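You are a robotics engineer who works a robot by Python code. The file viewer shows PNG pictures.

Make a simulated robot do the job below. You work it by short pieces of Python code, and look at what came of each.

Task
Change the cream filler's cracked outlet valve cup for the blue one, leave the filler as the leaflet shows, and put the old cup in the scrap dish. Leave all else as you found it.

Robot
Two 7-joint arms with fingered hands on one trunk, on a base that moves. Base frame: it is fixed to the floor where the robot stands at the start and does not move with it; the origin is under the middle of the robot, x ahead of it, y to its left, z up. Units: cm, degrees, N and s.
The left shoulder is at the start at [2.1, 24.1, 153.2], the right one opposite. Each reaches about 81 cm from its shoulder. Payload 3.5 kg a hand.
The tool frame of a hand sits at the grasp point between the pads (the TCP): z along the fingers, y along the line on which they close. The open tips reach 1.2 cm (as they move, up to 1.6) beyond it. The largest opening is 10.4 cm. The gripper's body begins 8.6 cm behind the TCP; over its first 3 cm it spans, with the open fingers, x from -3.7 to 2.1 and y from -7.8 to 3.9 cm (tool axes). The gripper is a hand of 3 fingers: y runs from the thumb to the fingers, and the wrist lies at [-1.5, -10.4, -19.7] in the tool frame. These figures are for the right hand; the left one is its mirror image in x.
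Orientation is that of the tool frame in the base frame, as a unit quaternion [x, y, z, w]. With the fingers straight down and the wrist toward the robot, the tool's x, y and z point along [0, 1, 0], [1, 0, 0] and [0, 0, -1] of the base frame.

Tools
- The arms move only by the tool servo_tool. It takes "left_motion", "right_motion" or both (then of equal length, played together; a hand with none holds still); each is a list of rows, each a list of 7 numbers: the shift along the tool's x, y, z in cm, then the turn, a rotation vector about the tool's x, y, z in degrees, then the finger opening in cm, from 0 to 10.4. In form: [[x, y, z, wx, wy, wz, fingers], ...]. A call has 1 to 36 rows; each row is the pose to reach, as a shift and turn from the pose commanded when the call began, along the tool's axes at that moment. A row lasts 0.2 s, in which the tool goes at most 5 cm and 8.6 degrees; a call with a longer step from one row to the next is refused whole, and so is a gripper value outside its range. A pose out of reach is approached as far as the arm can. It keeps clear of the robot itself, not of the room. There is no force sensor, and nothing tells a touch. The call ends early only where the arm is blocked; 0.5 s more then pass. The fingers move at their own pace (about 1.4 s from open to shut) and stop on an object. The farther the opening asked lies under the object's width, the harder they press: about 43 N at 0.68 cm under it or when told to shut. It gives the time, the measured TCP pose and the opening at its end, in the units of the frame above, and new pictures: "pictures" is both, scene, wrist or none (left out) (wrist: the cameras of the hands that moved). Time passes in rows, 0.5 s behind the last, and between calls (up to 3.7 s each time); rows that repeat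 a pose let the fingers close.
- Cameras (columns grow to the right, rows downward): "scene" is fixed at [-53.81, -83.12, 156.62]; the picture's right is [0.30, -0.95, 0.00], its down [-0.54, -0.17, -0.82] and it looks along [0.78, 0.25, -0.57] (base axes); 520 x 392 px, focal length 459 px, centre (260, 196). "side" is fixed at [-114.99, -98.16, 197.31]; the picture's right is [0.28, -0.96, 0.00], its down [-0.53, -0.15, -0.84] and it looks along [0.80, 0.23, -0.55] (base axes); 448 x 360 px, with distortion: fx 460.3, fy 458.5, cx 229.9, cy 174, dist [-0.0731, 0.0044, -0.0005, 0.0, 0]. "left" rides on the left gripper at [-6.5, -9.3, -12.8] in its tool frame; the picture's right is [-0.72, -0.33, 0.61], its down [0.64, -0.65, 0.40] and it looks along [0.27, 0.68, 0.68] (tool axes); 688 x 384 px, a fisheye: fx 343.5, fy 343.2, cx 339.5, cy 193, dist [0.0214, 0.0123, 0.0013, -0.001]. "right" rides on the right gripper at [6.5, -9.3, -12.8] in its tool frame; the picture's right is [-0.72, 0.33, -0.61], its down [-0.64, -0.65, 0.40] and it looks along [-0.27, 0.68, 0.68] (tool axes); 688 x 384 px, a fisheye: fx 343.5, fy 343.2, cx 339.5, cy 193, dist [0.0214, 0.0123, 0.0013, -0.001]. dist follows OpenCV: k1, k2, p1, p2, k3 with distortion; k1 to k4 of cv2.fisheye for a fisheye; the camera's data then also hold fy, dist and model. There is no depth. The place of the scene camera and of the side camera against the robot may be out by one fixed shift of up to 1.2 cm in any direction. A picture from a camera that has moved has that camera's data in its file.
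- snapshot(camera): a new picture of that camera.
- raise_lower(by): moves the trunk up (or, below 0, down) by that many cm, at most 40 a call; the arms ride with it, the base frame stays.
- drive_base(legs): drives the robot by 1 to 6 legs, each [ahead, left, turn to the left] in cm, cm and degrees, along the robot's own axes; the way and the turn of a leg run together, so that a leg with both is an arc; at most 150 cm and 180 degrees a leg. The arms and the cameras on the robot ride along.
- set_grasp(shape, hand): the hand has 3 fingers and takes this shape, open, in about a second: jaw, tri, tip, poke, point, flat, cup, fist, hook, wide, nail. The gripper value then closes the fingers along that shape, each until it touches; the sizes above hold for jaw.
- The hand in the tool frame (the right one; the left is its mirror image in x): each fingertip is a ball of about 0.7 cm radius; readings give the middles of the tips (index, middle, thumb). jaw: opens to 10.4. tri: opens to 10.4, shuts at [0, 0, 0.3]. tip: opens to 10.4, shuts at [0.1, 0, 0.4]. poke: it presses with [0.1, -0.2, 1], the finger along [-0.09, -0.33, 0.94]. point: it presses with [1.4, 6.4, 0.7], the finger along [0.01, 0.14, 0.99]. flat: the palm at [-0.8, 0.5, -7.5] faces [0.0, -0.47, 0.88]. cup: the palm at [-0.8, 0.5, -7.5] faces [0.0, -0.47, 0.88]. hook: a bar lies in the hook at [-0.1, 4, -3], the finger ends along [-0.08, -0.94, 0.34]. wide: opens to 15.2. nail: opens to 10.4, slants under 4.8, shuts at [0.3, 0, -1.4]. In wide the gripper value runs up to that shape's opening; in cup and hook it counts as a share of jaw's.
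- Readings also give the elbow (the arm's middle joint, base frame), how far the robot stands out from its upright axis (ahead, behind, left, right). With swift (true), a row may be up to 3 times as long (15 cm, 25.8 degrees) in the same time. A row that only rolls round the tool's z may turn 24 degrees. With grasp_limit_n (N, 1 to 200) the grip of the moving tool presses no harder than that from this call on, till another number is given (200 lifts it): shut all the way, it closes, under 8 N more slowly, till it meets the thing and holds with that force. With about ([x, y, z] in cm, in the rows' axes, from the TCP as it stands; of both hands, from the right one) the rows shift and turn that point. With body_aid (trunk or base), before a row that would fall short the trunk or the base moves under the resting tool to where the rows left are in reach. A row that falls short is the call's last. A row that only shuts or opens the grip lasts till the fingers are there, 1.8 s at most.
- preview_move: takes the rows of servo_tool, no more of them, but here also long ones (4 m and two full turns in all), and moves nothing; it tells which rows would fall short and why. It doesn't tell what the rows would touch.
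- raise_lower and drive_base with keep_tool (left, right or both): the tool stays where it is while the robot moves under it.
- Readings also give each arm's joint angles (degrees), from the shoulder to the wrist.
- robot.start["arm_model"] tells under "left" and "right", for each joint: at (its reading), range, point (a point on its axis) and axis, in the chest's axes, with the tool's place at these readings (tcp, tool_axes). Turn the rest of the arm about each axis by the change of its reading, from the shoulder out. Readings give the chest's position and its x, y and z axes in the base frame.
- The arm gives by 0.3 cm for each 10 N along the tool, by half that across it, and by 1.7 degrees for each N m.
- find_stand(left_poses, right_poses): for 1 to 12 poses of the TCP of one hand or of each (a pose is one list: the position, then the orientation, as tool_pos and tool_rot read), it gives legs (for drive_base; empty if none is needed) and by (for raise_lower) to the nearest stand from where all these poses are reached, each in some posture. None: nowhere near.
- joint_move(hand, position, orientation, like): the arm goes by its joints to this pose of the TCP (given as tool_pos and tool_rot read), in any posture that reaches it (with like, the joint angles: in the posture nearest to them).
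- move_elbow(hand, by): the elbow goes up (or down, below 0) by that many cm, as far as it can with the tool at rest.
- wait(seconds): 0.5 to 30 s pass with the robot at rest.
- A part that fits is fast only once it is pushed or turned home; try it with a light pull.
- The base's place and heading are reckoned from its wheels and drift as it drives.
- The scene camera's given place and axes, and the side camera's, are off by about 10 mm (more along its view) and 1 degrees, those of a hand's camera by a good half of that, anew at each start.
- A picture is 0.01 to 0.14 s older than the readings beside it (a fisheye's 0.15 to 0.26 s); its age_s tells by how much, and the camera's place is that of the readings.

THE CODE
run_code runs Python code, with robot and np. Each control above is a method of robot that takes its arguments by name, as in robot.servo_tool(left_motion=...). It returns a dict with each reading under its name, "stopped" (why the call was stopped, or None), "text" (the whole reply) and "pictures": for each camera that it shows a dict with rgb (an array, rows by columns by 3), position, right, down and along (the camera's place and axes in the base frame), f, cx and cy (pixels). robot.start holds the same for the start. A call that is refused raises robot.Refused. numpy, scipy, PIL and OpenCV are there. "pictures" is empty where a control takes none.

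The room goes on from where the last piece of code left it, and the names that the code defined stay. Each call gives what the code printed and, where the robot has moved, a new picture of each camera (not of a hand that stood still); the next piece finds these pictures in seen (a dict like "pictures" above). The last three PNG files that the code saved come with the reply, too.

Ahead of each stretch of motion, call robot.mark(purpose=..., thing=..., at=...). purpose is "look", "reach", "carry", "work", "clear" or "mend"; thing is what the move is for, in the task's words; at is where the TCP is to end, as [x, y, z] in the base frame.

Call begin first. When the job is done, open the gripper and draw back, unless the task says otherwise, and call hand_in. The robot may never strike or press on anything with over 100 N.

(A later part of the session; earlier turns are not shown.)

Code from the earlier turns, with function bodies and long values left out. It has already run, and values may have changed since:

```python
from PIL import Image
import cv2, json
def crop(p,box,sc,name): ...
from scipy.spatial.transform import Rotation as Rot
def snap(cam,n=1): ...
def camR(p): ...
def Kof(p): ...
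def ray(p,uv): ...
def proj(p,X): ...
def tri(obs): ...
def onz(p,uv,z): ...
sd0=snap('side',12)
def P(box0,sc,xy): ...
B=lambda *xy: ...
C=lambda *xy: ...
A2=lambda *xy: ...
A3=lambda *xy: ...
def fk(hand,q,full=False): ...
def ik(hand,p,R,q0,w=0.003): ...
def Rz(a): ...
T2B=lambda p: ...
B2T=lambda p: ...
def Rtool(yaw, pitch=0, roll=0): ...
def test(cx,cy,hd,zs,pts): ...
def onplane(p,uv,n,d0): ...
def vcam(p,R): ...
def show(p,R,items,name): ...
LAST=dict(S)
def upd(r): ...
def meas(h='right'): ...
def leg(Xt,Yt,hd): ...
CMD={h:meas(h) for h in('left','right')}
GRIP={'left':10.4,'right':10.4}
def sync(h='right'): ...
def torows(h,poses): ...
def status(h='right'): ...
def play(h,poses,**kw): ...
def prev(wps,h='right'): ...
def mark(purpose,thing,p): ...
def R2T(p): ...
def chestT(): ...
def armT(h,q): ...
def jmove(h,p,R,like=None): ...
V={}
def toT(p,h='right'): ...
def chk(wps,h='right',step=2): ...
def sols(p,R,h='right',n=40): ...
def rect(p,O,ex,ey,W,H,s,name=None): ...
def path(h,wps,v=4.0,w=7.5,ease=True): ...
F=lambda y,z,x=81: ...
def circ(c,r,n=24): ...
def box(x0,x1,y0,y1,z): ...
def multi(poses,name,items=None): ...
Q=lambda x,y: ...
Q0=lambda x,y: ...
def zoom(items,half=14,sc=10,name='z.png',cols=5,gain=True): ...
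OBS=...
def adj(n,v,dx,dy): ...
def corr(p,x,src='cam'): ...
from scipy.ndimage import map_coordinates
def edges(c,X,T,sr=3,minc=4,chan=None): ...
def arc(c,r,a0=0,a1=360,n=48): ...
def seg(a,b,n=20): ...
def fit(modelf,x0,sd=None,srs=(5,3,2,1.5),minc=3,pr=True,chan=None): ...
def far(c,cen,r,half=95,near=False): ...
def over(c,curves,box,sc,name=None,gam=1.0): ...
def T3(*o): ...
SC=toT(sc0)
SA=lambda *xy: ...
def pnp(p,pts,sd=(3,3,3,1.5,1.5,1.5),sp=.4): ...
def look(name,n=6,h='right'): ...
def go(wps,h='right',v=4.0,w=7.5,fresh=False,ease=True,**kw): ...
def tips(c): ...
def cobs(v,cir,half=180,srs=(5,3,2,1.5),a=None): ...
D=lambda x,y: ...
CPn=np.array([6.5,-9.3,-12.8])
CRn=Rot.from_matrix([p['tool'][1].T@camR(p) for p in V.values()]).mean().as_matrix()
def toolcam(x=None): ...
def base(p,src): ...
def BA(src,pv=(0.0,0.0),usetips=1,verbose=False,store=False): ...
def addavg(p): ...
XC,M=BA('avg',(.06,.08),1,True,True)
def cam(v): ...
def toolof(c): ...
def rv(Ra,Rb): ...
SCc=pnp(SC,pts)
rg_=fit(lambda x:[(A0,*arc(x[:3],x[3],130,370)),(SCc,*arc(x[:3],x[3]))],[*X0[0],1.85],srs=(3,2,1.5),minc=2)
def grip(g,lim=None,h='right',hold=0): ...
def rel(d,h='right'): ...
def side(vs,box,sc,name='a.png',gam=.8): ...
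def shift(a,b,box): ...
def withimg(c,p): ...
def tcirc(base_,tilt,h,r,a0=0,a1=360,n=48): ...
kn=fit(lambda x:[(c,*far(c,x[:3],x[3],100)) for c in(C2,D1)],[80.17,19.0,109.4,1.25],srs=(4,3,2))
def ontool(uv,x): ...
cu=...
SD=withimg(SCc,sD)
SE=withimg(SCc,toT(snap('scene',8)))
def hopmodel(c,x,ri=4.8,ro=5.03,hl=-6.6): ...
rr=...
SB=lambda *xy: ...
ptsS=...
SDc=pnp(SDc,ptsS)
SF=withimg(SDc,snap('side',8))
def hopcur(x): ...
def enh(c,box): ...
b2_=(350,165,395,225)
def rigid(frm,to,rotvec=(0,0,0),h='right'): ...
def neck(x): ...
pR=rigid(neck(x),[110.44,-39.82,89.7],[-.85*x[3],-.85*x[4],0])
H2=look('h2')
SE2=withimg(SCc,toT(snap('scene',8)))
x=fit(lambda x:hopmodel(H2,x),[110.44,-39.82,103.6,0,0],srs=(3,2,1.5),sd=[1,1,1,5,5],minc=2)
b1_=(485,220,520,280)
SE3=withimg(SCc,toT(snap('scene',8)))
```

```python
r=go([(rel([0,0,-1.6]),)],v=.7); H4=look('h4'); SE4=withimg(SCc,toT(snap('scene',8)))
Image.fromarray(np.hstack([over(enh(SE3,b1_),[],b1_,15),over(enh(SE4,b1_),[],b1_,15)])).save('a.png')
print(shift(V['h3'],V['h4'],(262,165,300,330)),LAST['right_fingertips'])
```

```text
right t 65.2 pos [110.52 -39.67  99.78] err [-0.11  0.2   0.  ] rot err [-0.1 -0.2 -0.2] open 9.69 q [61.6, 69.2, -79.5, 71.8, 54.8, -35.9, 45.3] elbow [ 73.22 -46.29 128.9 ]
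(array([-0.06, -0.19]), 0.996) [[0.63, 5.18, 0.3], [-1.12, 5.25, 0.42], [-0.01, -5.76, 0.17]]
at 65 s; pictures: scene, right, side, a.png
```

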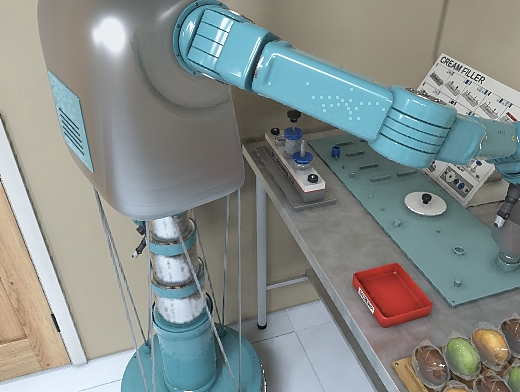

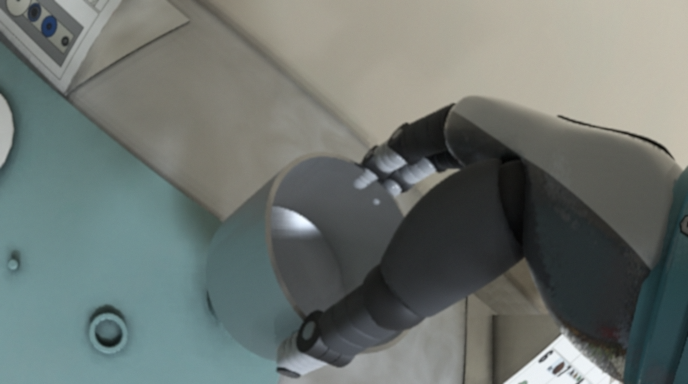

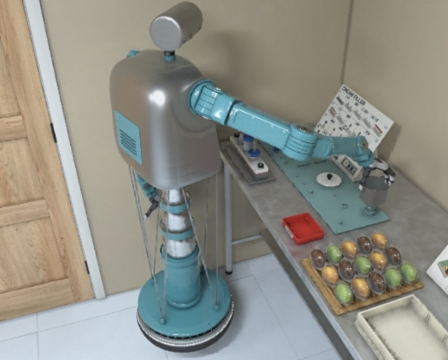

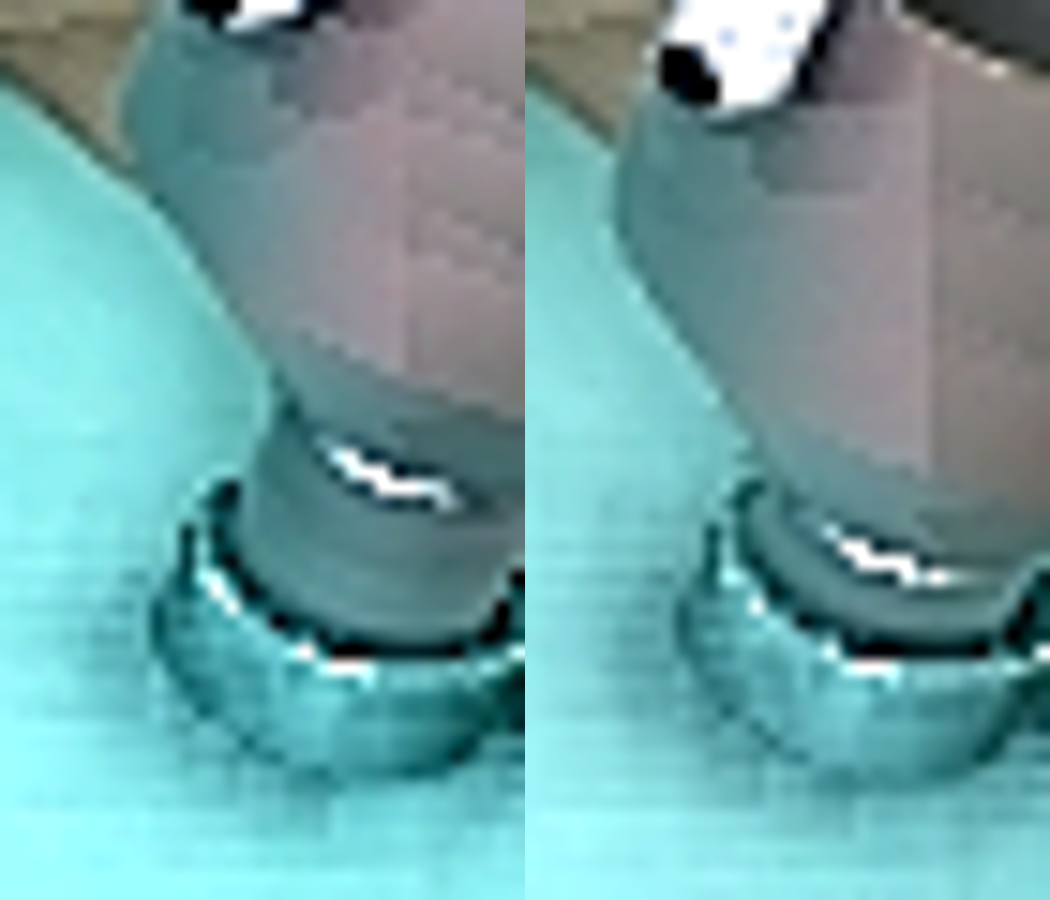

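```python
mark('clear','cream filler hopper',rel([0,0,5]))
p,R=CMD['right']; HOPP=(p-[0,0,.12],R)
r=play('right',[(HOPP[0],R,8.5),(HOPP[0],R,12.4)]); H5=look('h5',4)
w=[(rel([0,0,6.5]),None,12.4,2.5),([96,-25,106],Rtool(0),8),([82,-8,102],Rtool(0),5.5),([80.2,-3.3,98],Rtool(0),5,2.5)]
chk(w)
```

```text
right t 66.8 pos [110.34 -39.79  99.54] err [-0.29  0.09 -0.12] rot err [-0.1  0.2 -0.3] open 12.49 q [61.3, 69.0, -79.5, 71.3, 55.0, -35.6, 45.0] elbow [ 73.39 -46.34 129.03]
0 [110.6 -39.9 101.1] e 0.0 q [ 63.  70. -79.  73.  56. -37.  43.] elb [ 73. -47. 129.] wr [ 99. -40. 120.] cam [101. -32. 113.]
2 [110.6 -39.9 106. ] e 0.0 q [ 68.  73. -77.  77.  59. -44.  40.] elb [ 73. -48. 131.] wr [ 99. -40. 125.] cam [101. -32. 118.]
4 [105.3 -34.5 106.1] e 0.01 q [ 66.  78. -77.  97.  51. -51.  55.] elb [ 71. -49. 132.] wr [ 94. -35. 125.] cam [ 96. -27. 119.]
6 [ 99.8 -28.9 106. ] e 0.01 q [ 65.  80. -78. 113.  44. -58.  67.] elb [ 70. -50. 132.] wr [ 89. -30. 126.] cam [ 91. -22. 119.]
8 [ 94.5 -23.2 105.6] e 0.01 q [ 63.  77. -79. 125.  38. -68.  78.] elb [ 71. -49. 131.] wr [ 84. -25. 125.] cam [ 85. -17. 118.]
10 [ 89.6 -17.3 104.2] e 0.01 q [ 61.  68. -81. 133.  30. -81.  89.] elb [ 74. -46. 128.] wr [ 79. -19. 124.] cam [ 80. -11. 117.]
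12 [ 84.7 -11.3 102.8] e 0.01 q [ 58.  54. -84. 137.  24. -96.  99.] elb [ 77. -41. 124.] wr [ 74. -13. 123.] cam [ 76.  -5. 116.]
14 [ 81.4  -6.4 100.7] e 0.0 q [  55.   41.  -88.  134.   19. -104.  104.] elb [ 78. -35. 121.] wr [ 71.  -8. 120.] cam [ 72.  -0. 114.]
16 [80.3 -3.7 98.3] e 0.0 q [  53.   35.  -90.  129.   16. -105.  106.] elb [ 78. -32. 119.] wr [ 70.  -5. 118.] cam [ 71.   3. 111.]
18 [80.2 -3.3 98. ] e 0.0 q [  53.   34.  -90.  128.   15. -105.  106.] elb [ 78. -32. 118.] wr [ 70.  -5. 118.] cam [ 71.   3. 111.]
at 67 s; pictures: scene, right, side
```

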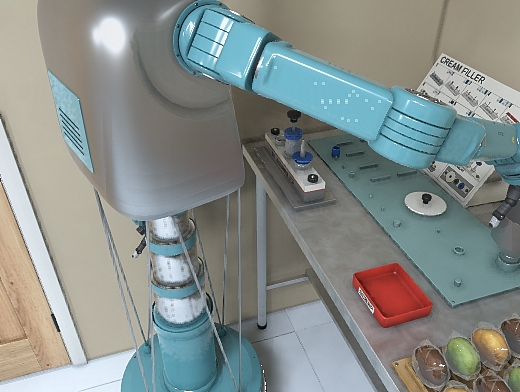

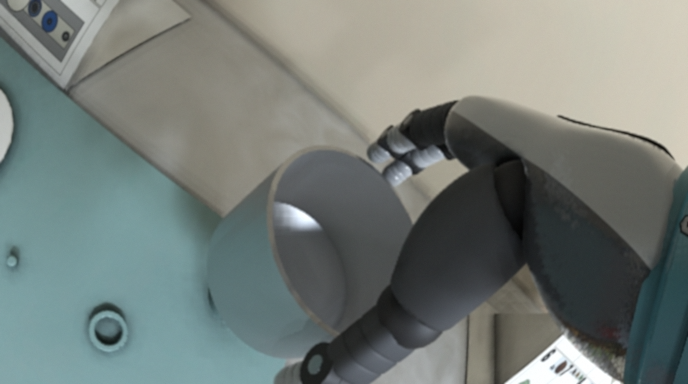

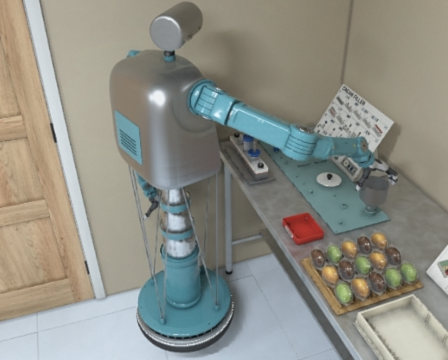

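```python
mark('reach','cream filler near nut',[80.2,-3.3,93.8])
w=[(rel([0,0,6.5]),None,12.4,2.5),([96,-25,106],Rtool(3),8),([83,-8,102],Rtool(8),5.5),([80.3,-3.3,98],Rtool(8),5,2.5)]
r=go(w); N1=look('n1')
nt=fit(lambda x:[(N1,*far(N1,[x[0],x[1],93.85],x[2],110))],[80.23,-3.3,1.37])
over(N1,[arc([nt[0],nt[1],93.85],nt[2])[0],tips(N1),arc(M['flange'],2.8)[0]],(60,60,440,384),3,'a.png',.7)
```

```text
right t 70.8 pos [80.   -3.22 98.15] err [-0.3   0.08  0.15] rot err [ 0.1  0.3 -0.2] open 4.99 q [55.2, 37.1, -92.3, 129.6, 15.4, -98.1, 101.0] elbow [ 78.51 -32.91 119.83]
  fit [80.094 -3.267  1.355] n 36 of 36 med px 0.3
at 71 s; pictures: scene, right, side, a.png
```

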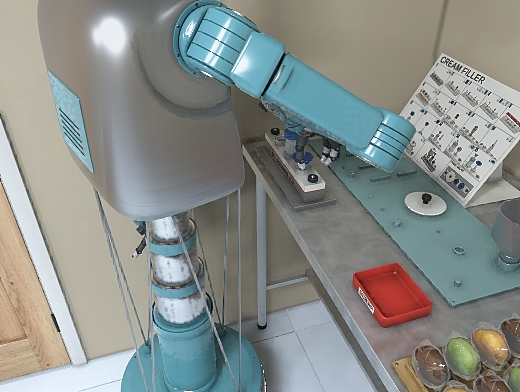

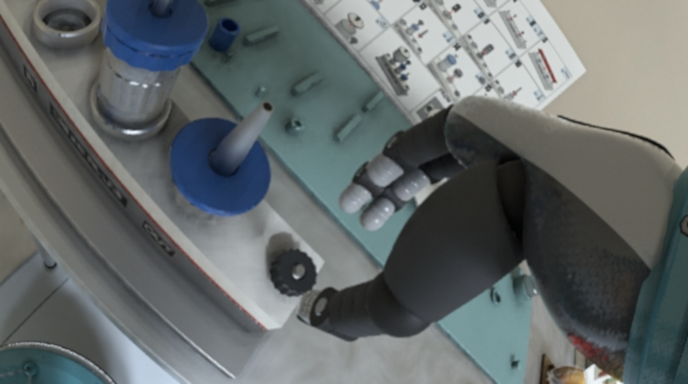

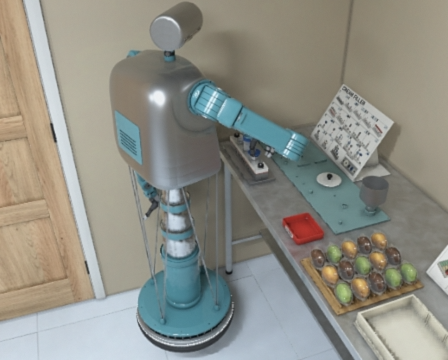

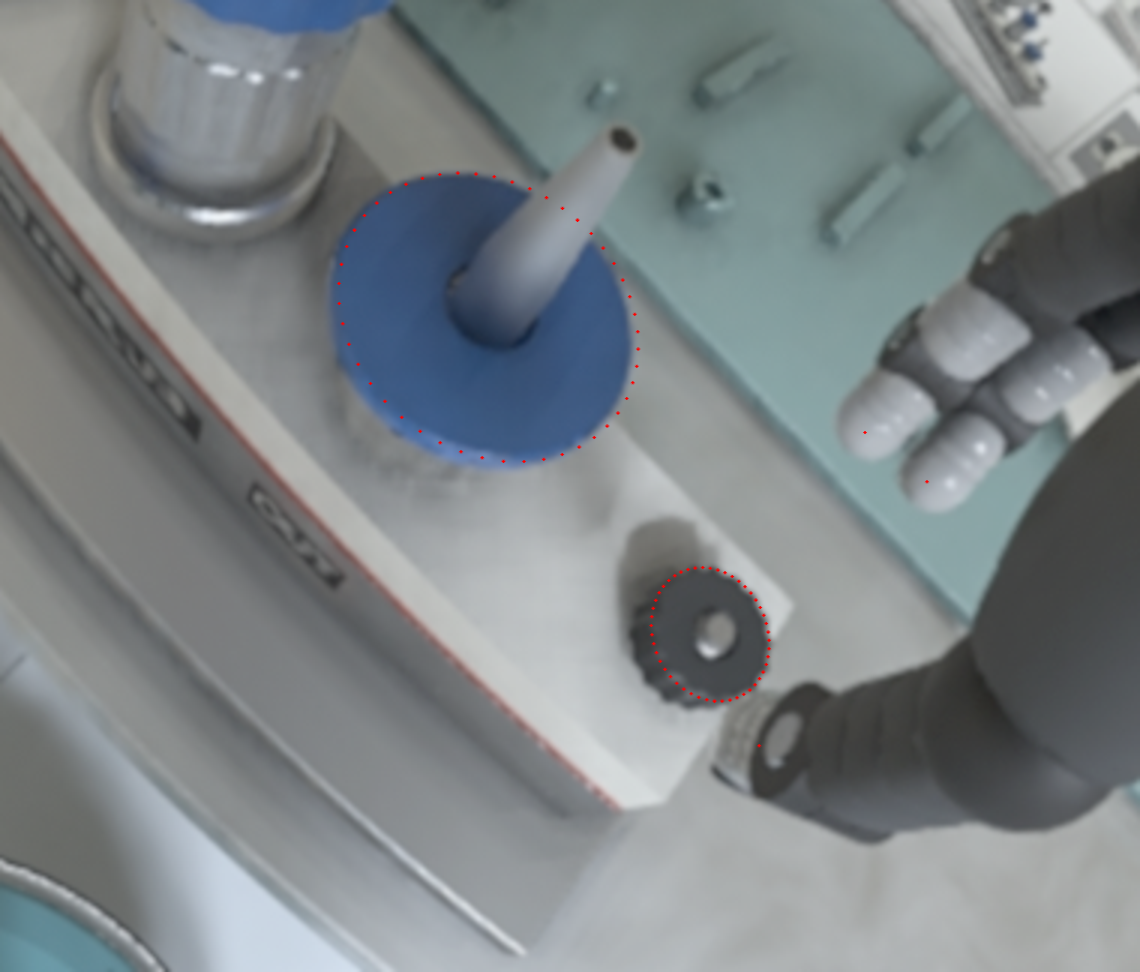

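```python
def blob(v,uv,rad=3,dark=True,it=4):
    g=cv2.GaussianBlur(V[v]['rgb'].astype(np.float32).mean(2),(0,0),.5); uv=np.array(uv,float)
    for i in range(it):
        s=np.arange(-rad,rad+.01,.25); X,Y=np.meshgrid(s,s); m=X**2+Y**2<=rad**2
        a=map_coordinates(g,[Y+uv[1],X+uv[0]],order=1); a=-a if dark else a
        lo,hi=np.percentile(a[m],[20,99]); w=np.clip(a-(lo+hi)/2,0,None)*m; uv=uv+[(w*X).sum()/w.sum(),(w*Y).sum()/w.sum()]
    return uv
N=lambda x,y:P((60,60),3,(x,y))
OBS['noz']['n1']=blob('n1',N(622,140),5.5);OBS['stud']['n1']=N(718,629);OBS['tube']['n1']=blob('n1',N(712,190),3)
OBS['flange']['n1']=cobs('n1',[*M['flange'],2.8],110);OBS['nut']['n1']=cobs('n1',[*M['nut'],1.37],110);OBS['cup']['n1']=cobs('n1',[*cu[:3],.866],180,(2,1.5))
OBS['topknob']['n1']=blob('n1',N(1110,146),3);OBS['lidknob']['n1']=blob('n1',(355,21.5),3)
for v in('f1','f2','h1','h2','h4'):
    for n,rad in(('topknob',6 if v[0]=='f' else 4.5),('topblue',4)):
        u=proj(cam(v),M[n])
        if u[0]>6 and u[1]>6: OBS[n][v]=blob(v,u,rad)
OBS['ring']={'a0':Q0(895,543),'h1':np.array([106,348.]),'h2':Q0(316,1005),'h4':np.array([108,330.])}
OBS['smallpeg']={'a0':Q0(787,383),'h1':np.array([22,294.]),'h2':Q0(55,822),'h4':np.array([12.5,264.])}
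OBS['npeg1']={'a0':Q0(394,83),'f1':np.array([37.5,338.])}
OBS['covFR']={'c1':Q(85,998),'n1':N(664,800)};OBS['covBR']={'c1':Q(321,1002),'n1':N(793,604)}
OBS['gasFR']={'c1':Q(84,1017),'n1':N(619,810)}
names=['stud','tube','topknob','topblue','lidknob','ring','smallpeg','npeg1','covFR','covBR','gasFR']
lst=[(n,v) for n in names for v in OBS[n] if n in('ring','smallpeg','npeg1','covFR','covBR','gasFR') or v in('n1','f1','f2','h1','h2','h4')]
print(list(enumerate(lst))); zoom([(V[v],OBS[n][v]) for n,v in lst],14,7,'a.png',7)
```

```text
[(0, ('stud', 'n1')), (1, ('tube', 'n1')), (2, ('topknob', 'n1')), (3, ('topknob', 'f1')), (4, ('topknob', 'f2')), (5, ('topknob', 'h1')), (6, ('topknob', 'h2')), (7, ('topblue', 'f1')), (8, ('topblue', 'f2')), (9, ('topblue', 'h1')), (10, ('topblue', 'h2')), (11, ('topblue', 'h4')), (12, ('lidknob', 'n1')), (13, ('ring', 'a0')), (14, ('ring', 'h1')), (15, ('ring', 'h2')), (16, ('ring', 'h4')), (17, ('smallpeg', 'a0')), (18, ('smallpeg', 'h1')), (19, ('smallpeg', 'h2')), (20, ('smallpeg', 'h4')), (21, ('npeg1', 'a0')), (22, ('npeg1', 'f1')), (23, ('covFR', 'c1')), (24, ('covFR', 'n1')), (25, ('covBR', 'c1')), (26, ('covBR', 'n1')), (27, ('gasFR', 'c1')), (28, ('gasFR', 'n1'))]
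at 71 s; pictures: a.png
```

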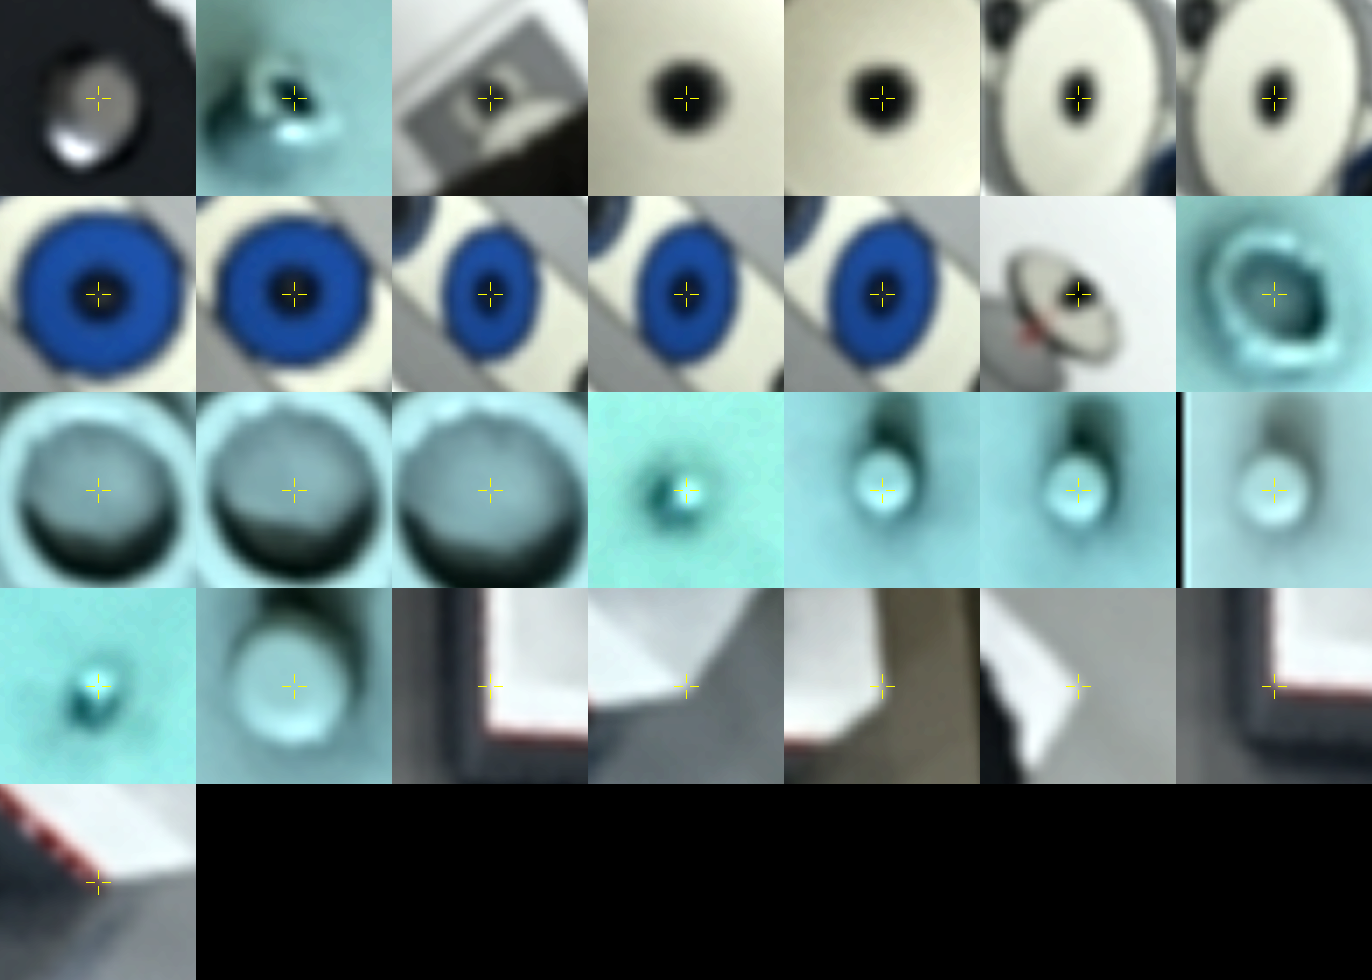

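```python
def adj7(n,v,dx,dy): OBS[n][v]=np.array(OBS[n][v],float)+[dx/7,dy/7]
OBS['topknob'].pop('n1'); adj7('stud','n1',3,2); adj7('ring','h1',0,10);adj7('ring','h2',0,3);adj7('ring','h4',1,13);adj7('ring','a0',6,0)
adj7('smallpeg','h1',2,-4);adj7('smallpeg','h2',0,3);adj7('npeg1','f1',-4,2);adj7('covFR','c1',-3,3);adj7('covFR','n1',3,6);adj7('covBR','c1',0,8);adj7('covBR','n1',3,5);adj7('gasFR','n1',8,0)
for p in V.values(): addavg(p)
for s in('cam','tool','cmd'): BA(s,(.06,.08))
XC,M=BA('avg',(.06,.08),1,True,True)
for v in V:
    if 'cmd' in V[v] and 'fix' in V[v]:
        t,R=toolof(cam(v)); print(v,'vision-cmd',(t-V[v]['cmd'][0]).round(2),rv(R,V[v]['cmd'][1]).round(2))
```

```text
cam [0.06 0.08] x [-0.29  0.39  0.07 -0.61  0.18  0.05] sd [0.09 0.08 0.13 0.12 0.12 0.08] rms px 0.26 cost 45.8 tips [ 0.2 -1.7 -0.6 -0.8 -0.3  0.1 -0.6 -0.1  0.2 -0.1]
tool [0.06 0.08] x [-0.26  0.24  0.   -0.55 -0.05  0.  ] sd [0.09 0.08 0.12 0.12 0.12 0.08] rms px 0.26 cost 50.3 tips [ 0.5 -0.7 -0.3  0.2 -0.   1.  -0.3  0.8  0.4  0.3]
cmd [0.06 0.08] x [-0.27  0.44 -0.1  -0.48  0.04 -0.01] sd [0.09 0.09 0.13 0.12 0.12 0.08] rms px 0.26 cost 50.7 tips [ 0.3 -1.5 -0.5 -0.7 -0.2  0.1 -0.6 -0.1  0.3 -0.5]
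avg [0.06 0.08] x [-0.28  0.32  0.04 -0.58  0.07  0.02] sd [0.09 0.08 0.12 0.12 0.12 0.08] rms px 0.26 cost 43.3 tips [ 0.4 -1.2 -0.4 -0.3 -0.2  0.5 -0.5  0.3  0.3  0.1]
{'noz': array([ 80.25,   4.  , 101.06]), 'stud': array([80.27, -3.25, 94.11]), 'cup': array([96.54, 16.  , 89.64]), 'tube': array([95.59,  3.7 , 88.18]), 'mathole': array([92.78, 27.74, 86.75]), 'blue11': array([124.09,  18.74,  95.56]), 'knob12': array([123.96,  10.61,  95.53]), 'bigpeg': array([ 95.57, -19.79,  88.  ]), 'topknob': array([118.79,  -8.92,  89.7 ]), 'topblue': array([118.52, -13.77,  89.71]), 'lidknob': array([120.05,  10.75,  90.11]), 'lid': array([ 80.2 ,  19.02, 107.03]), 'flange': array([80.25,  4.01, 96.06]), 'cap': array([ 80.23,  11.03, 100.14]), 'pknob': array([ 80.21,  11.  , 105.7 ]), 'nut': array([80.27, -3.27, 93.81]), 'n16': array([121.72,  22.05,  92.28]), 'ribB1f': array([107.98,  21.77,  87.96]), 'footFL': array([74.25, 28.16, 87.42]), 'ring': array([103.64, -32.82,  87.44]), 'smallpeg': array([103.59, -25.37,  87.59]), 'npeg1': array([95.51, -7.44, 87.65]), 'covFR': array([77.37, -4.92, 92.53]), 'covBR': array([83.06, -4.85, 92.59]), 'gasFR': array([77.45, -4.89, 90.62])}
{'a0': [-0.01, 0.01, 0.01, -0.03, -0.0, 0.02], 'b1b': [-0.03, -0.03, 0.01, 0.05, -0.06, -0.01], 'c1': [-0.01, 0.0, 0.04, -0.07, 0.08, 0.06], 'c2': [-0.03, 0.0, -0.05, 0.03, 0.13, -0.02], 'd1': [0.05, 0.03, -0.02, -0.09, -0.1, -0.04], 'f1': [0.01, -0.03, -0.01, 0.03, 0.01, -0.01], 'f2': [-0.08, 0.09, 0.02, -0.07, -0.06, -0.01], 'h1': [0.0, -0.0, 0.05, 0.01, 0.03, -0.02], 'h2': [-0.02, -0.08, -0.03, 0.04, -0.03, 0.05], 'h4': [0.08, 0.06, -0.03, -0.0, 0.02, -0.01], 'n1': [0.05, -0.02, 0.02, 0.1, 0.02, -0.01]}
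d1 vision-cmd [0.12 0.15 0.1 ] [ 0.08 -0.01 -0.19]
f1 vision-cmd [-0.08 -0.12  0.12] [ 0.19 -0.   -0.1 ]
f2 vision-cmd [-0.22 -0.04 -0.05] [ 0.1   0.06 -0.24]
h1 vision-cmd [-0.12  0.13  0.03] [-0.01 -0.21 -0.2 ]
h2 vision-cmd [-0.04  0.07 -0.02] [-0.13  0.2  -0.13]
h4 vision-cmd [-0.12  0.09  0.14] [-0.14 -0.06 -0.17]
n1 vision-cmd [-0.05  0.1   0.21] [ 0.11  0.18 -0.05]
at 71 s; pictures: none, as the robot has not moved
```

```python
OFF=np.array([-.07,.07,.09]); ROFF=Rot.from_rotvec(np.radians([.04,0,-.15])).as_matrix()
def addavg(p,free=None):
    t,R=p['tool']; Rc=camR(p)@CRn.T; tc=p['position']-Rc@CPn
    ts=[t,tc];Rs=[R,Rc]
    if p.get('free') and 'cmd' in p: ts.append(p['cmd'][0]+OFF);Rs.append(ROFF@p['cmd'][1])
    p['avg']=(np.mean(ts,0),Rot.from_matrix(Rs).mean().as_matrix())
def tcp_for(center,R,inhand=(-.12,-.12,.35)): return np.array(center)-R@np.array(inhand)-OFF
RN=Rtool(8); NUT1=tcp_for([80.27,-3.27,93.33],RN); print(NUT1)
r=go([(NUT1,RN,4.6)],v=2); look('n2',4)
r=grip(0,30); look('n3',4); print(LAST['right_fingertips'])
mark('work','cream filler near nut',NUT1+[0,0,.5])
r=go([(rel([0,0,.5]),)],v=.5); look('n4'); print(LAST['right_fingertips'])
side(['n2','n3','n4'],(270,190,400,320),4)
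for a,b in(('n2','n3'),('n3','n4')): print(a,b,'nozzle',shift(V[a],V[b],(200,90,290,200)),'OUT',shift(V[a],V[b],(140,200,200,270)),'nut',shift(V[a],V[b],(312,235,345,262)))
```

```text
[80.4421314  -3.20446706 93.59      ]
right t 72.1 pos [80.43 -3.13 93.6 ] err [-0.01  0.08  0.01] rot err [ 0.1  0.2 -0.2] open 4.63 q [52.3, 36.2, -96.0, 122.9, 10.4, -91.9, 102.6] elbow [ 77.33 -32.59 118.4 ]
right t 73.0 pos [80.25 -3.08 93.76] err [-0.19  0.12  0.17] rot err [ 0.1  0.3 -0. ] open 3.32 q [52.3, 36.2, -96.0, 123.1, 10.6, -92.0, 102.6] elbow [ 77.33 -32.59 118.4 ]
[[0.61, 1.68, 0.19], [-1.03, 2.16, 0.26], [0.11, -1.79, 0.06]]
right t 74.1 pos [80.09 -2.79 93.98] err [-0.35  0.41 -0.11] rot err [0.3 0.3 0.2] open 1.92 q [52.3, 36.1, -95.8, 123.6, 10.8, -92.3, 102.5] elbow [ 77.33 -32.59 118.4 ]
[[0.62, 1.38, 0.28], [-1.12, 1.58, 0.33], [0.29, -1.45, 0.11]]
n2 n3 nozzle (array([0.65, 0.91]), 0.991) OUT (array([0.93, 0.67]), 0.997) nut (array([0.44, 0.2 ]), 0.997)
n3 n4 nozzle (array([6.48, 0.59]), 0.971) OUT (array([ 6.37, -1.34]), 0.992) nut None
at 74 s; pictures: scene, right, side, a.png
```

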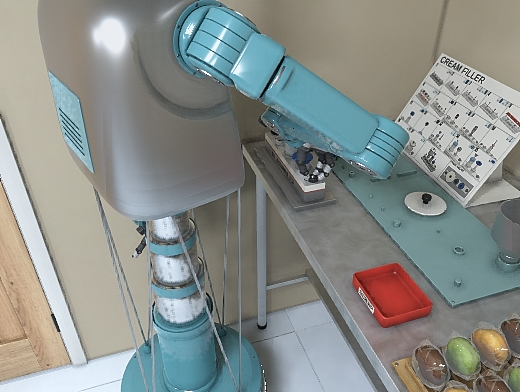

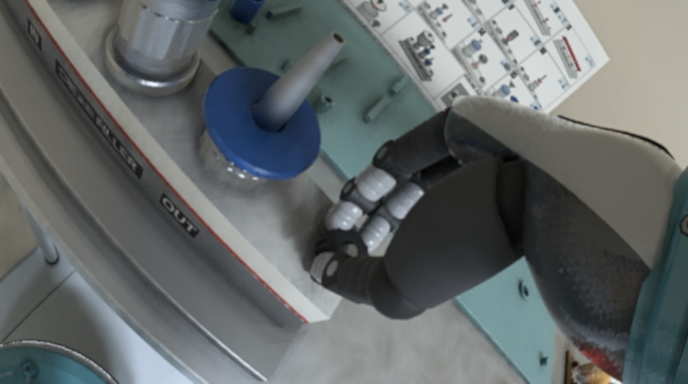

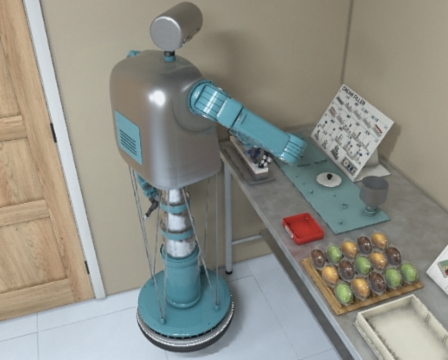

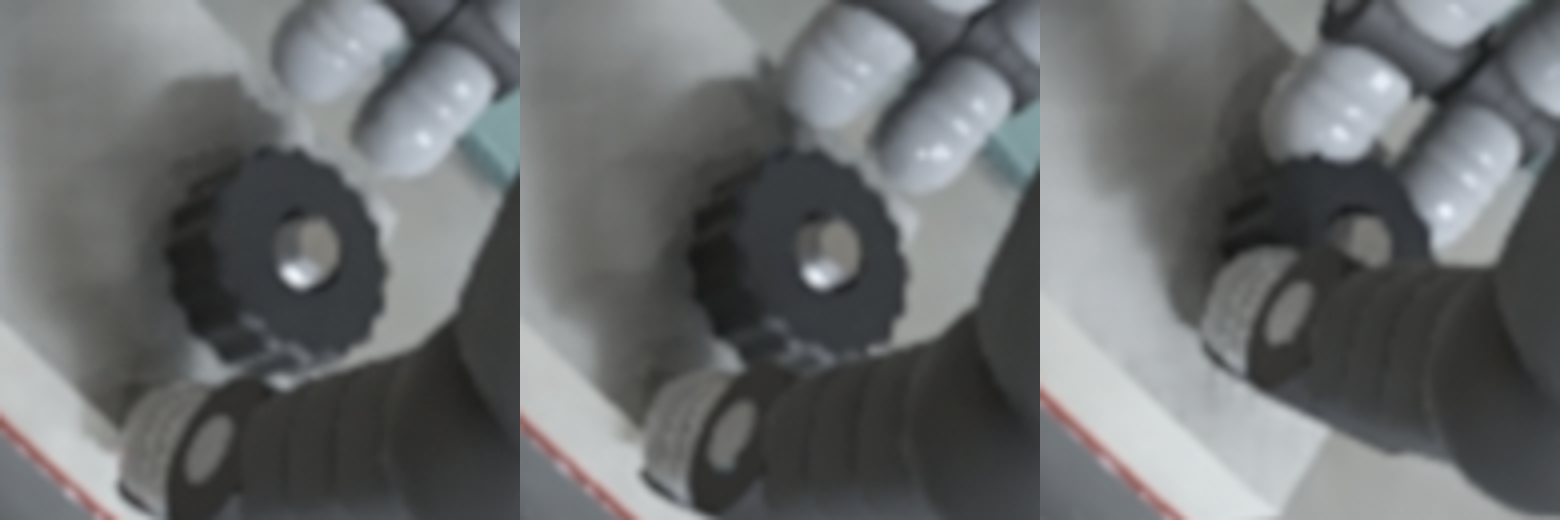

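```python
def Xseg(y,z,x0,x1,n=12): return seg([x0,y,z],[x1,y,z],n)
def Yseg(x,z,y0,y1,n=25): return seg([x,y0,z],[x,y1,z],n)
def inview(c,X,T):
    uv=proj(c,X).reshape(-1,2); ok=(uv[:,0]>4)&(uv[:,0]<683)&(uv[:,1]>4)&(uv[:,1]<379)
    return X[ok],T[ok]
def loc(v,curves,sd=(.1,.1,.1,.15,.15,.15),srs=(4,2.5,1.5),store=True,pr=True):
    p=V[v]; addavg(p); c0=corr(base(p,'avg'),XC)
    cv=[inview(c0,*k) for k in curves(c0)]; cv=[k for k in cv if len(k[0])>1]; X=np.vstack([k[0] for k in cv]);T=np.vstack([k[1] for k in cv])
    x=fit(lambda x:[(corr(c0,x),X,T)],np.zeros(6),sd=np.array(sd)*.6,srs=srs,pr=pr); c=corr(c0,x); c['X']=X
    if store: p['fix']=c
    t,R=toolof(c)
    if pr: print(v,'tool',t.round(2),'vision-cmd',(t-p['cmd'][0]).round(2),rv(R,p['cmd'][1]).round(2))
    return c
N1=cam('n1');C1=cam('c1');C2=cam('c2');D1=cam('d1');B1=cam('b1b')
ff=fit(lambda x:[(c,*seg([x[0],-5,x[2]],[x[1],27,x[2]],40)) for c in(C1,C2,N1,D1)],[74.25,74.25,87.42],srs=(3,2,1.5))
gf=fit(lambda x:[(c,*seg([x[0],-4.5,x[2]],[x[1],26,x[2]],40)) for c in(C2,N1,cam('g1'))],[77.4,77.4,90.65],srs=(3,2,1.5),chan=lambda im:im[...,1])
mf=fit(lambda x:[(c,*seg([x[0],-3,x[2]],[x[1],26,x[2]],40)) for c in(C1,B1)],[92,92,86.6],srs=(4,2,1.5))
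def onfiller(c): return [seg([ff[0],-5,ff[2]],[ff[1],27,ff[2]],30),seg([gf[0],-4.5,gf[2]],[gf[1],26,gf[2]],30),far(c,M['flange'],2.8,110),far(c,M['cap'],2.48,100),arc(M['noz'],.24,n=10),Xseg(-4.9,92.55,77.6,79.2,5)]
for v in('n2','n3','n4'): loc(v,onfiller)
over(cam('n4'),[cam('n4')['X']],(0,0,440,384),2.5,'b.png',.7)
cur=[arc([80.27,-3.27,93.81],1.37)[0],arc(M['stud'],.4,n=16)[0]]
Image.fromarray(np.hstack([over(cam(v),cur,(300,210,380,290),9,None,.55) for v in('n2','n4')])).save('a.png')
```

```text
fit [74.25  74.12  87.108] n 120 of 160 med px 0.2
  fit [77.356 77.388 90.908] n 92 of 120 med px 0.1
  fit [91.74  91.749 87.461] n 73 of 80 med px 0.1
  fit [ 0.119 -0.019  0.14  -0.117 -0.601  0.022] n 78 of 93 med px 0.12
n2 tool [80.49 -3.14 93.53] vision-cmd [ 0.05  0.06 -0.06] [0.37 0.71 0.02]
  fit [ 0.127 -0.053  0.201 -0.243 -0.483  0.094] n 81 of 94 med px 0.13
n3 tool [80.45 -3.1  93.59] vision-cmd [0.01 0.1  0.  ] [ 0.34  0.78 -0.07]
  fit [ 0.097 -0.011  0.126 -0.678 -0.541 -0.267] n 84 of 96 med px 0.12
n4 tool [80.09 -2.95 93.84] vision-cmd [-0.36  0.26 -0.25] [0.09 1.24 0.16]
at 74 s; pictures: b.png, a.png
```

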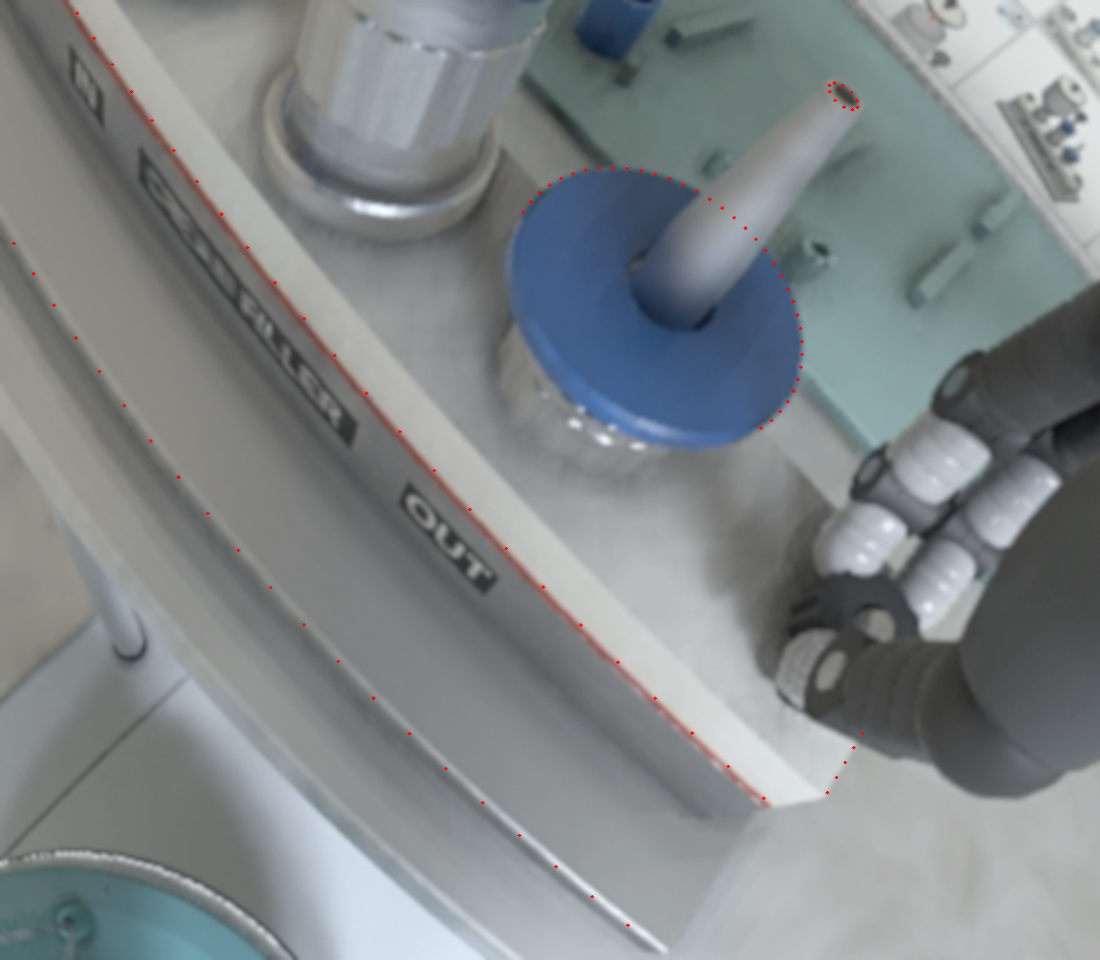

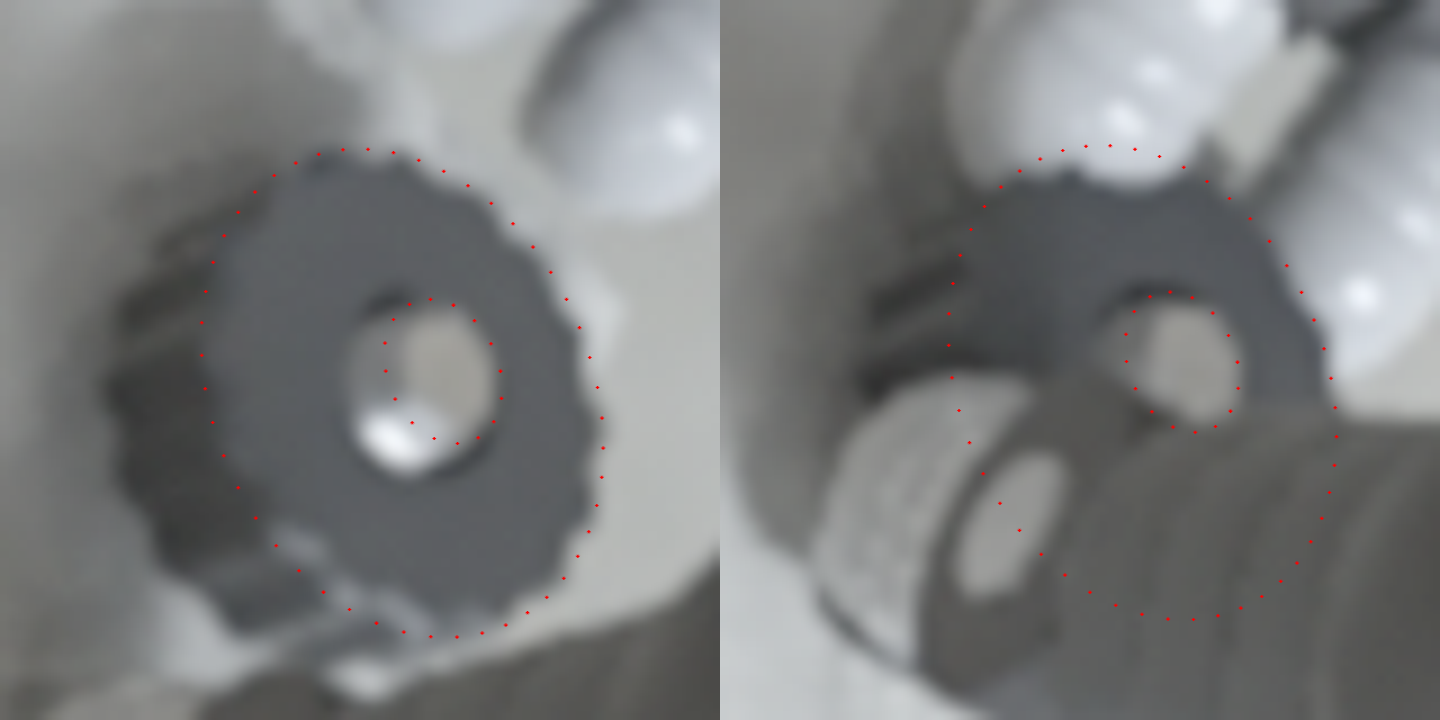

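```python
sN=toT(snap('scene',8))
print('foot',shift(SC,sN,(288,200,338,212)),'body',shift(SC,sN,(299,188,326,203)),'far end',shift(SC,sN,(250,145,275,170)))
for v in('n2','n3','n4'):
    p=V[v]; c0=corr(base(p,'avg'),XC)
    for n in('tube','lidknob'):
        u=proj(cam(v),M[n]); u0=proj(c0,M[n]); b=blob(v,u0,3); print(v,n,'loc',(b-u).round(1),'reading',(b-u0).round(1))
    u=proj(c0,M['noz']);b=blob(v,u,6);print('   noz',(b-proj(cam(v),M['noz'])).round(1),(b-u).round(1))
```

```text
foot (array([-0.08,  0.08]), 0.992) body (array([ 0.18, -0.04]), 0.998) far end (array([ 0.04, -0.32]), 0.871)
n2 tube loc [-2.   1.1] reading [0.1 0.2]
code63:7: RuntimeWarning: invalid value encountered in scalar divide
  lo,hi=np.percentile(a[m],[20,99]); w=np.clip(a-(lo+hi)/2,0,None)*m; uv=uv+[(w*X).sum()/w.sum(),(w*Y).sum()/w.sum()]
n2 lidknob loc [nan nan] reading [nan nan]
   noz [1.2 0.9] [ 0.6 -1.2]
n3 tube loc [-2.   1.2] reading [-0.8 -0.2]
n3 lidknob loc [nan nan] reading [nan nan]
   noz [1.1 0.3] [-0.6 -2.4]
n4 tube loc [-1.   2.3] reading [ 1.4 -2. ]
n4 lidknob loc [nan nan] reading [nan nan]
   noz [ 0.8 -0.5] [ 1.6 -5.9]
at 74 s; pictures: none, as the robot has not moved
```

```python
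NUT1=np.array([80.38,-3.2,93.78])
mark('mend','cream filler near nut',NUT1)
p,R=CMD['right']
r=play('right',[(NUT1+[0,0,.1],R,0),(NUT1+[0,0,.1],R,3.8),(NUT1,R,3.8),(NUT1,R,3.8)]); look('n5',4); print(LAST['right_fingertips'])
r=grip(0,25,hold=1); look('n6',4); print(LAST['right_fingertips'])
side(['n5','n6'],(270,190,400,320),5)
```

```text
right t 75.9 pos [80.28 -3.08 93.69] err [-0.1   0.12 -0.09] rot err [ 0.1  0.2 -0.2] open 3.82 q [52.2, 36.2, -95.7, 123.2, 10.5, -92.3, 102.5] elbow [ 77.33 -32.59 118.4 ]
[[0.58, 2.64, 0.36], [-1.1, 2.59, 0.44], [0.0, -2.7, 0.32]]
right t 77.4 pos [80.22 -3.13 93.74] err [-0.16  0.07 -0.04] rot err [ 0.2  0.2 -0. ] open 1.74 q [52.2, 36.2, -95.8, 123.2, 10.5, -92.2, 102.5] elbow [ 77.33 -32.59 118.4 ]
[[0.66, 1.28, 0.31], [-1.18, 1.2, 0.34], [0.0, -1.64, 0.33]]
at 77 s; pictures: scene, side, a.png
```

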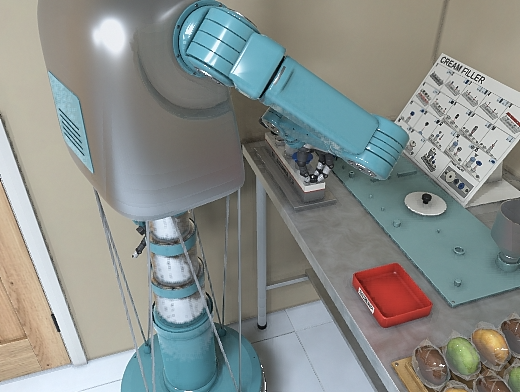

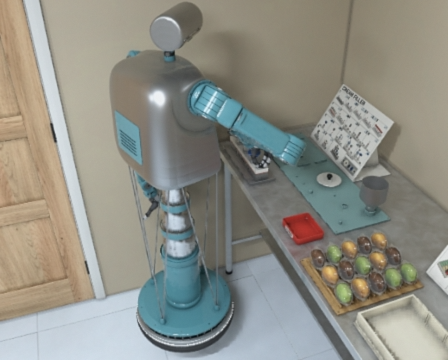

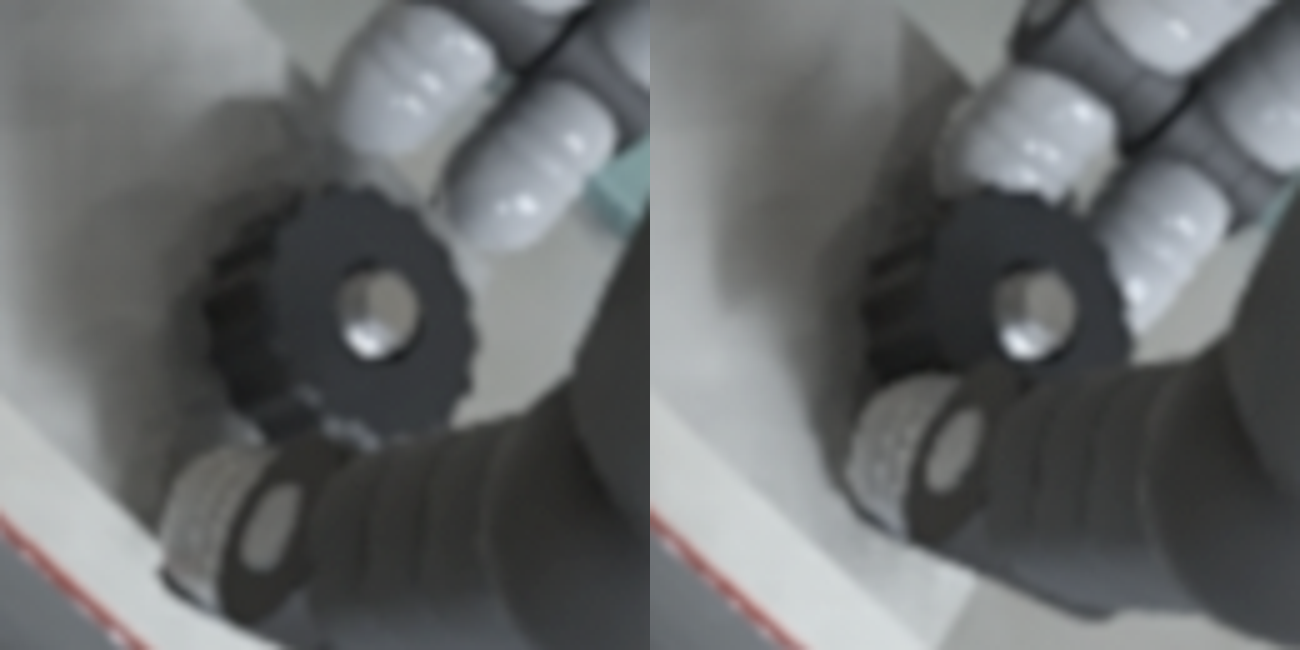

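```python
mark('work','cream filler near nut',NUT1+[0,0,.7])
def hold(n=1): p,R=CMD['right']; return [(p,R,GRIP['right'])]*n
r=play('right',path('right',[(rel([0,0,.7]),)],v=.35)); look('n7'); print(LAST['right_fingertips'])
side(['n6','n7'],(270,190,400,320),5)
a,b='n6','n7'; print('nozzle',shift(V[a],V[b],(200,90,290,200)),'OUT',shift(V[a],V[b],(140,200,200,270)),'mat',shift(V[a],V[b],(360,20,440,110)))
s2=toT(snap('scene',8)); print('foot',shift(SC,s2,(288,200,338,212)),'body',shift(SC,s2,(299,188,326,203)))
```

```text
right t 78.6 pos [80.2  -3.   94.01] err [-0.18  0.2  -0.47] rot err [ 0.1  0.3 -0. ] open 1.27 q [52.2, 36.2, -95.5, 123.7, 10.7, -92.7, 102.3] elbow [ 77.33 -32.59 118.4 ]
[[0.54, 1.31, 0.31], [-1.08, 1.1, 0.37], [0.06, -1.63, 0.34]]
nozzle (array([0.13, 0.68]), 0.99) OUT (array([ 0.64, -0.28]), 0.994) mat (array([0.27, 0.51]), 0.999)
foot (array([-0.09,  0.07]), 0.991) body (array([ 0.21, -0.06]), 0.998)
at 79 s; pictures: scene, right, side, a.png
```

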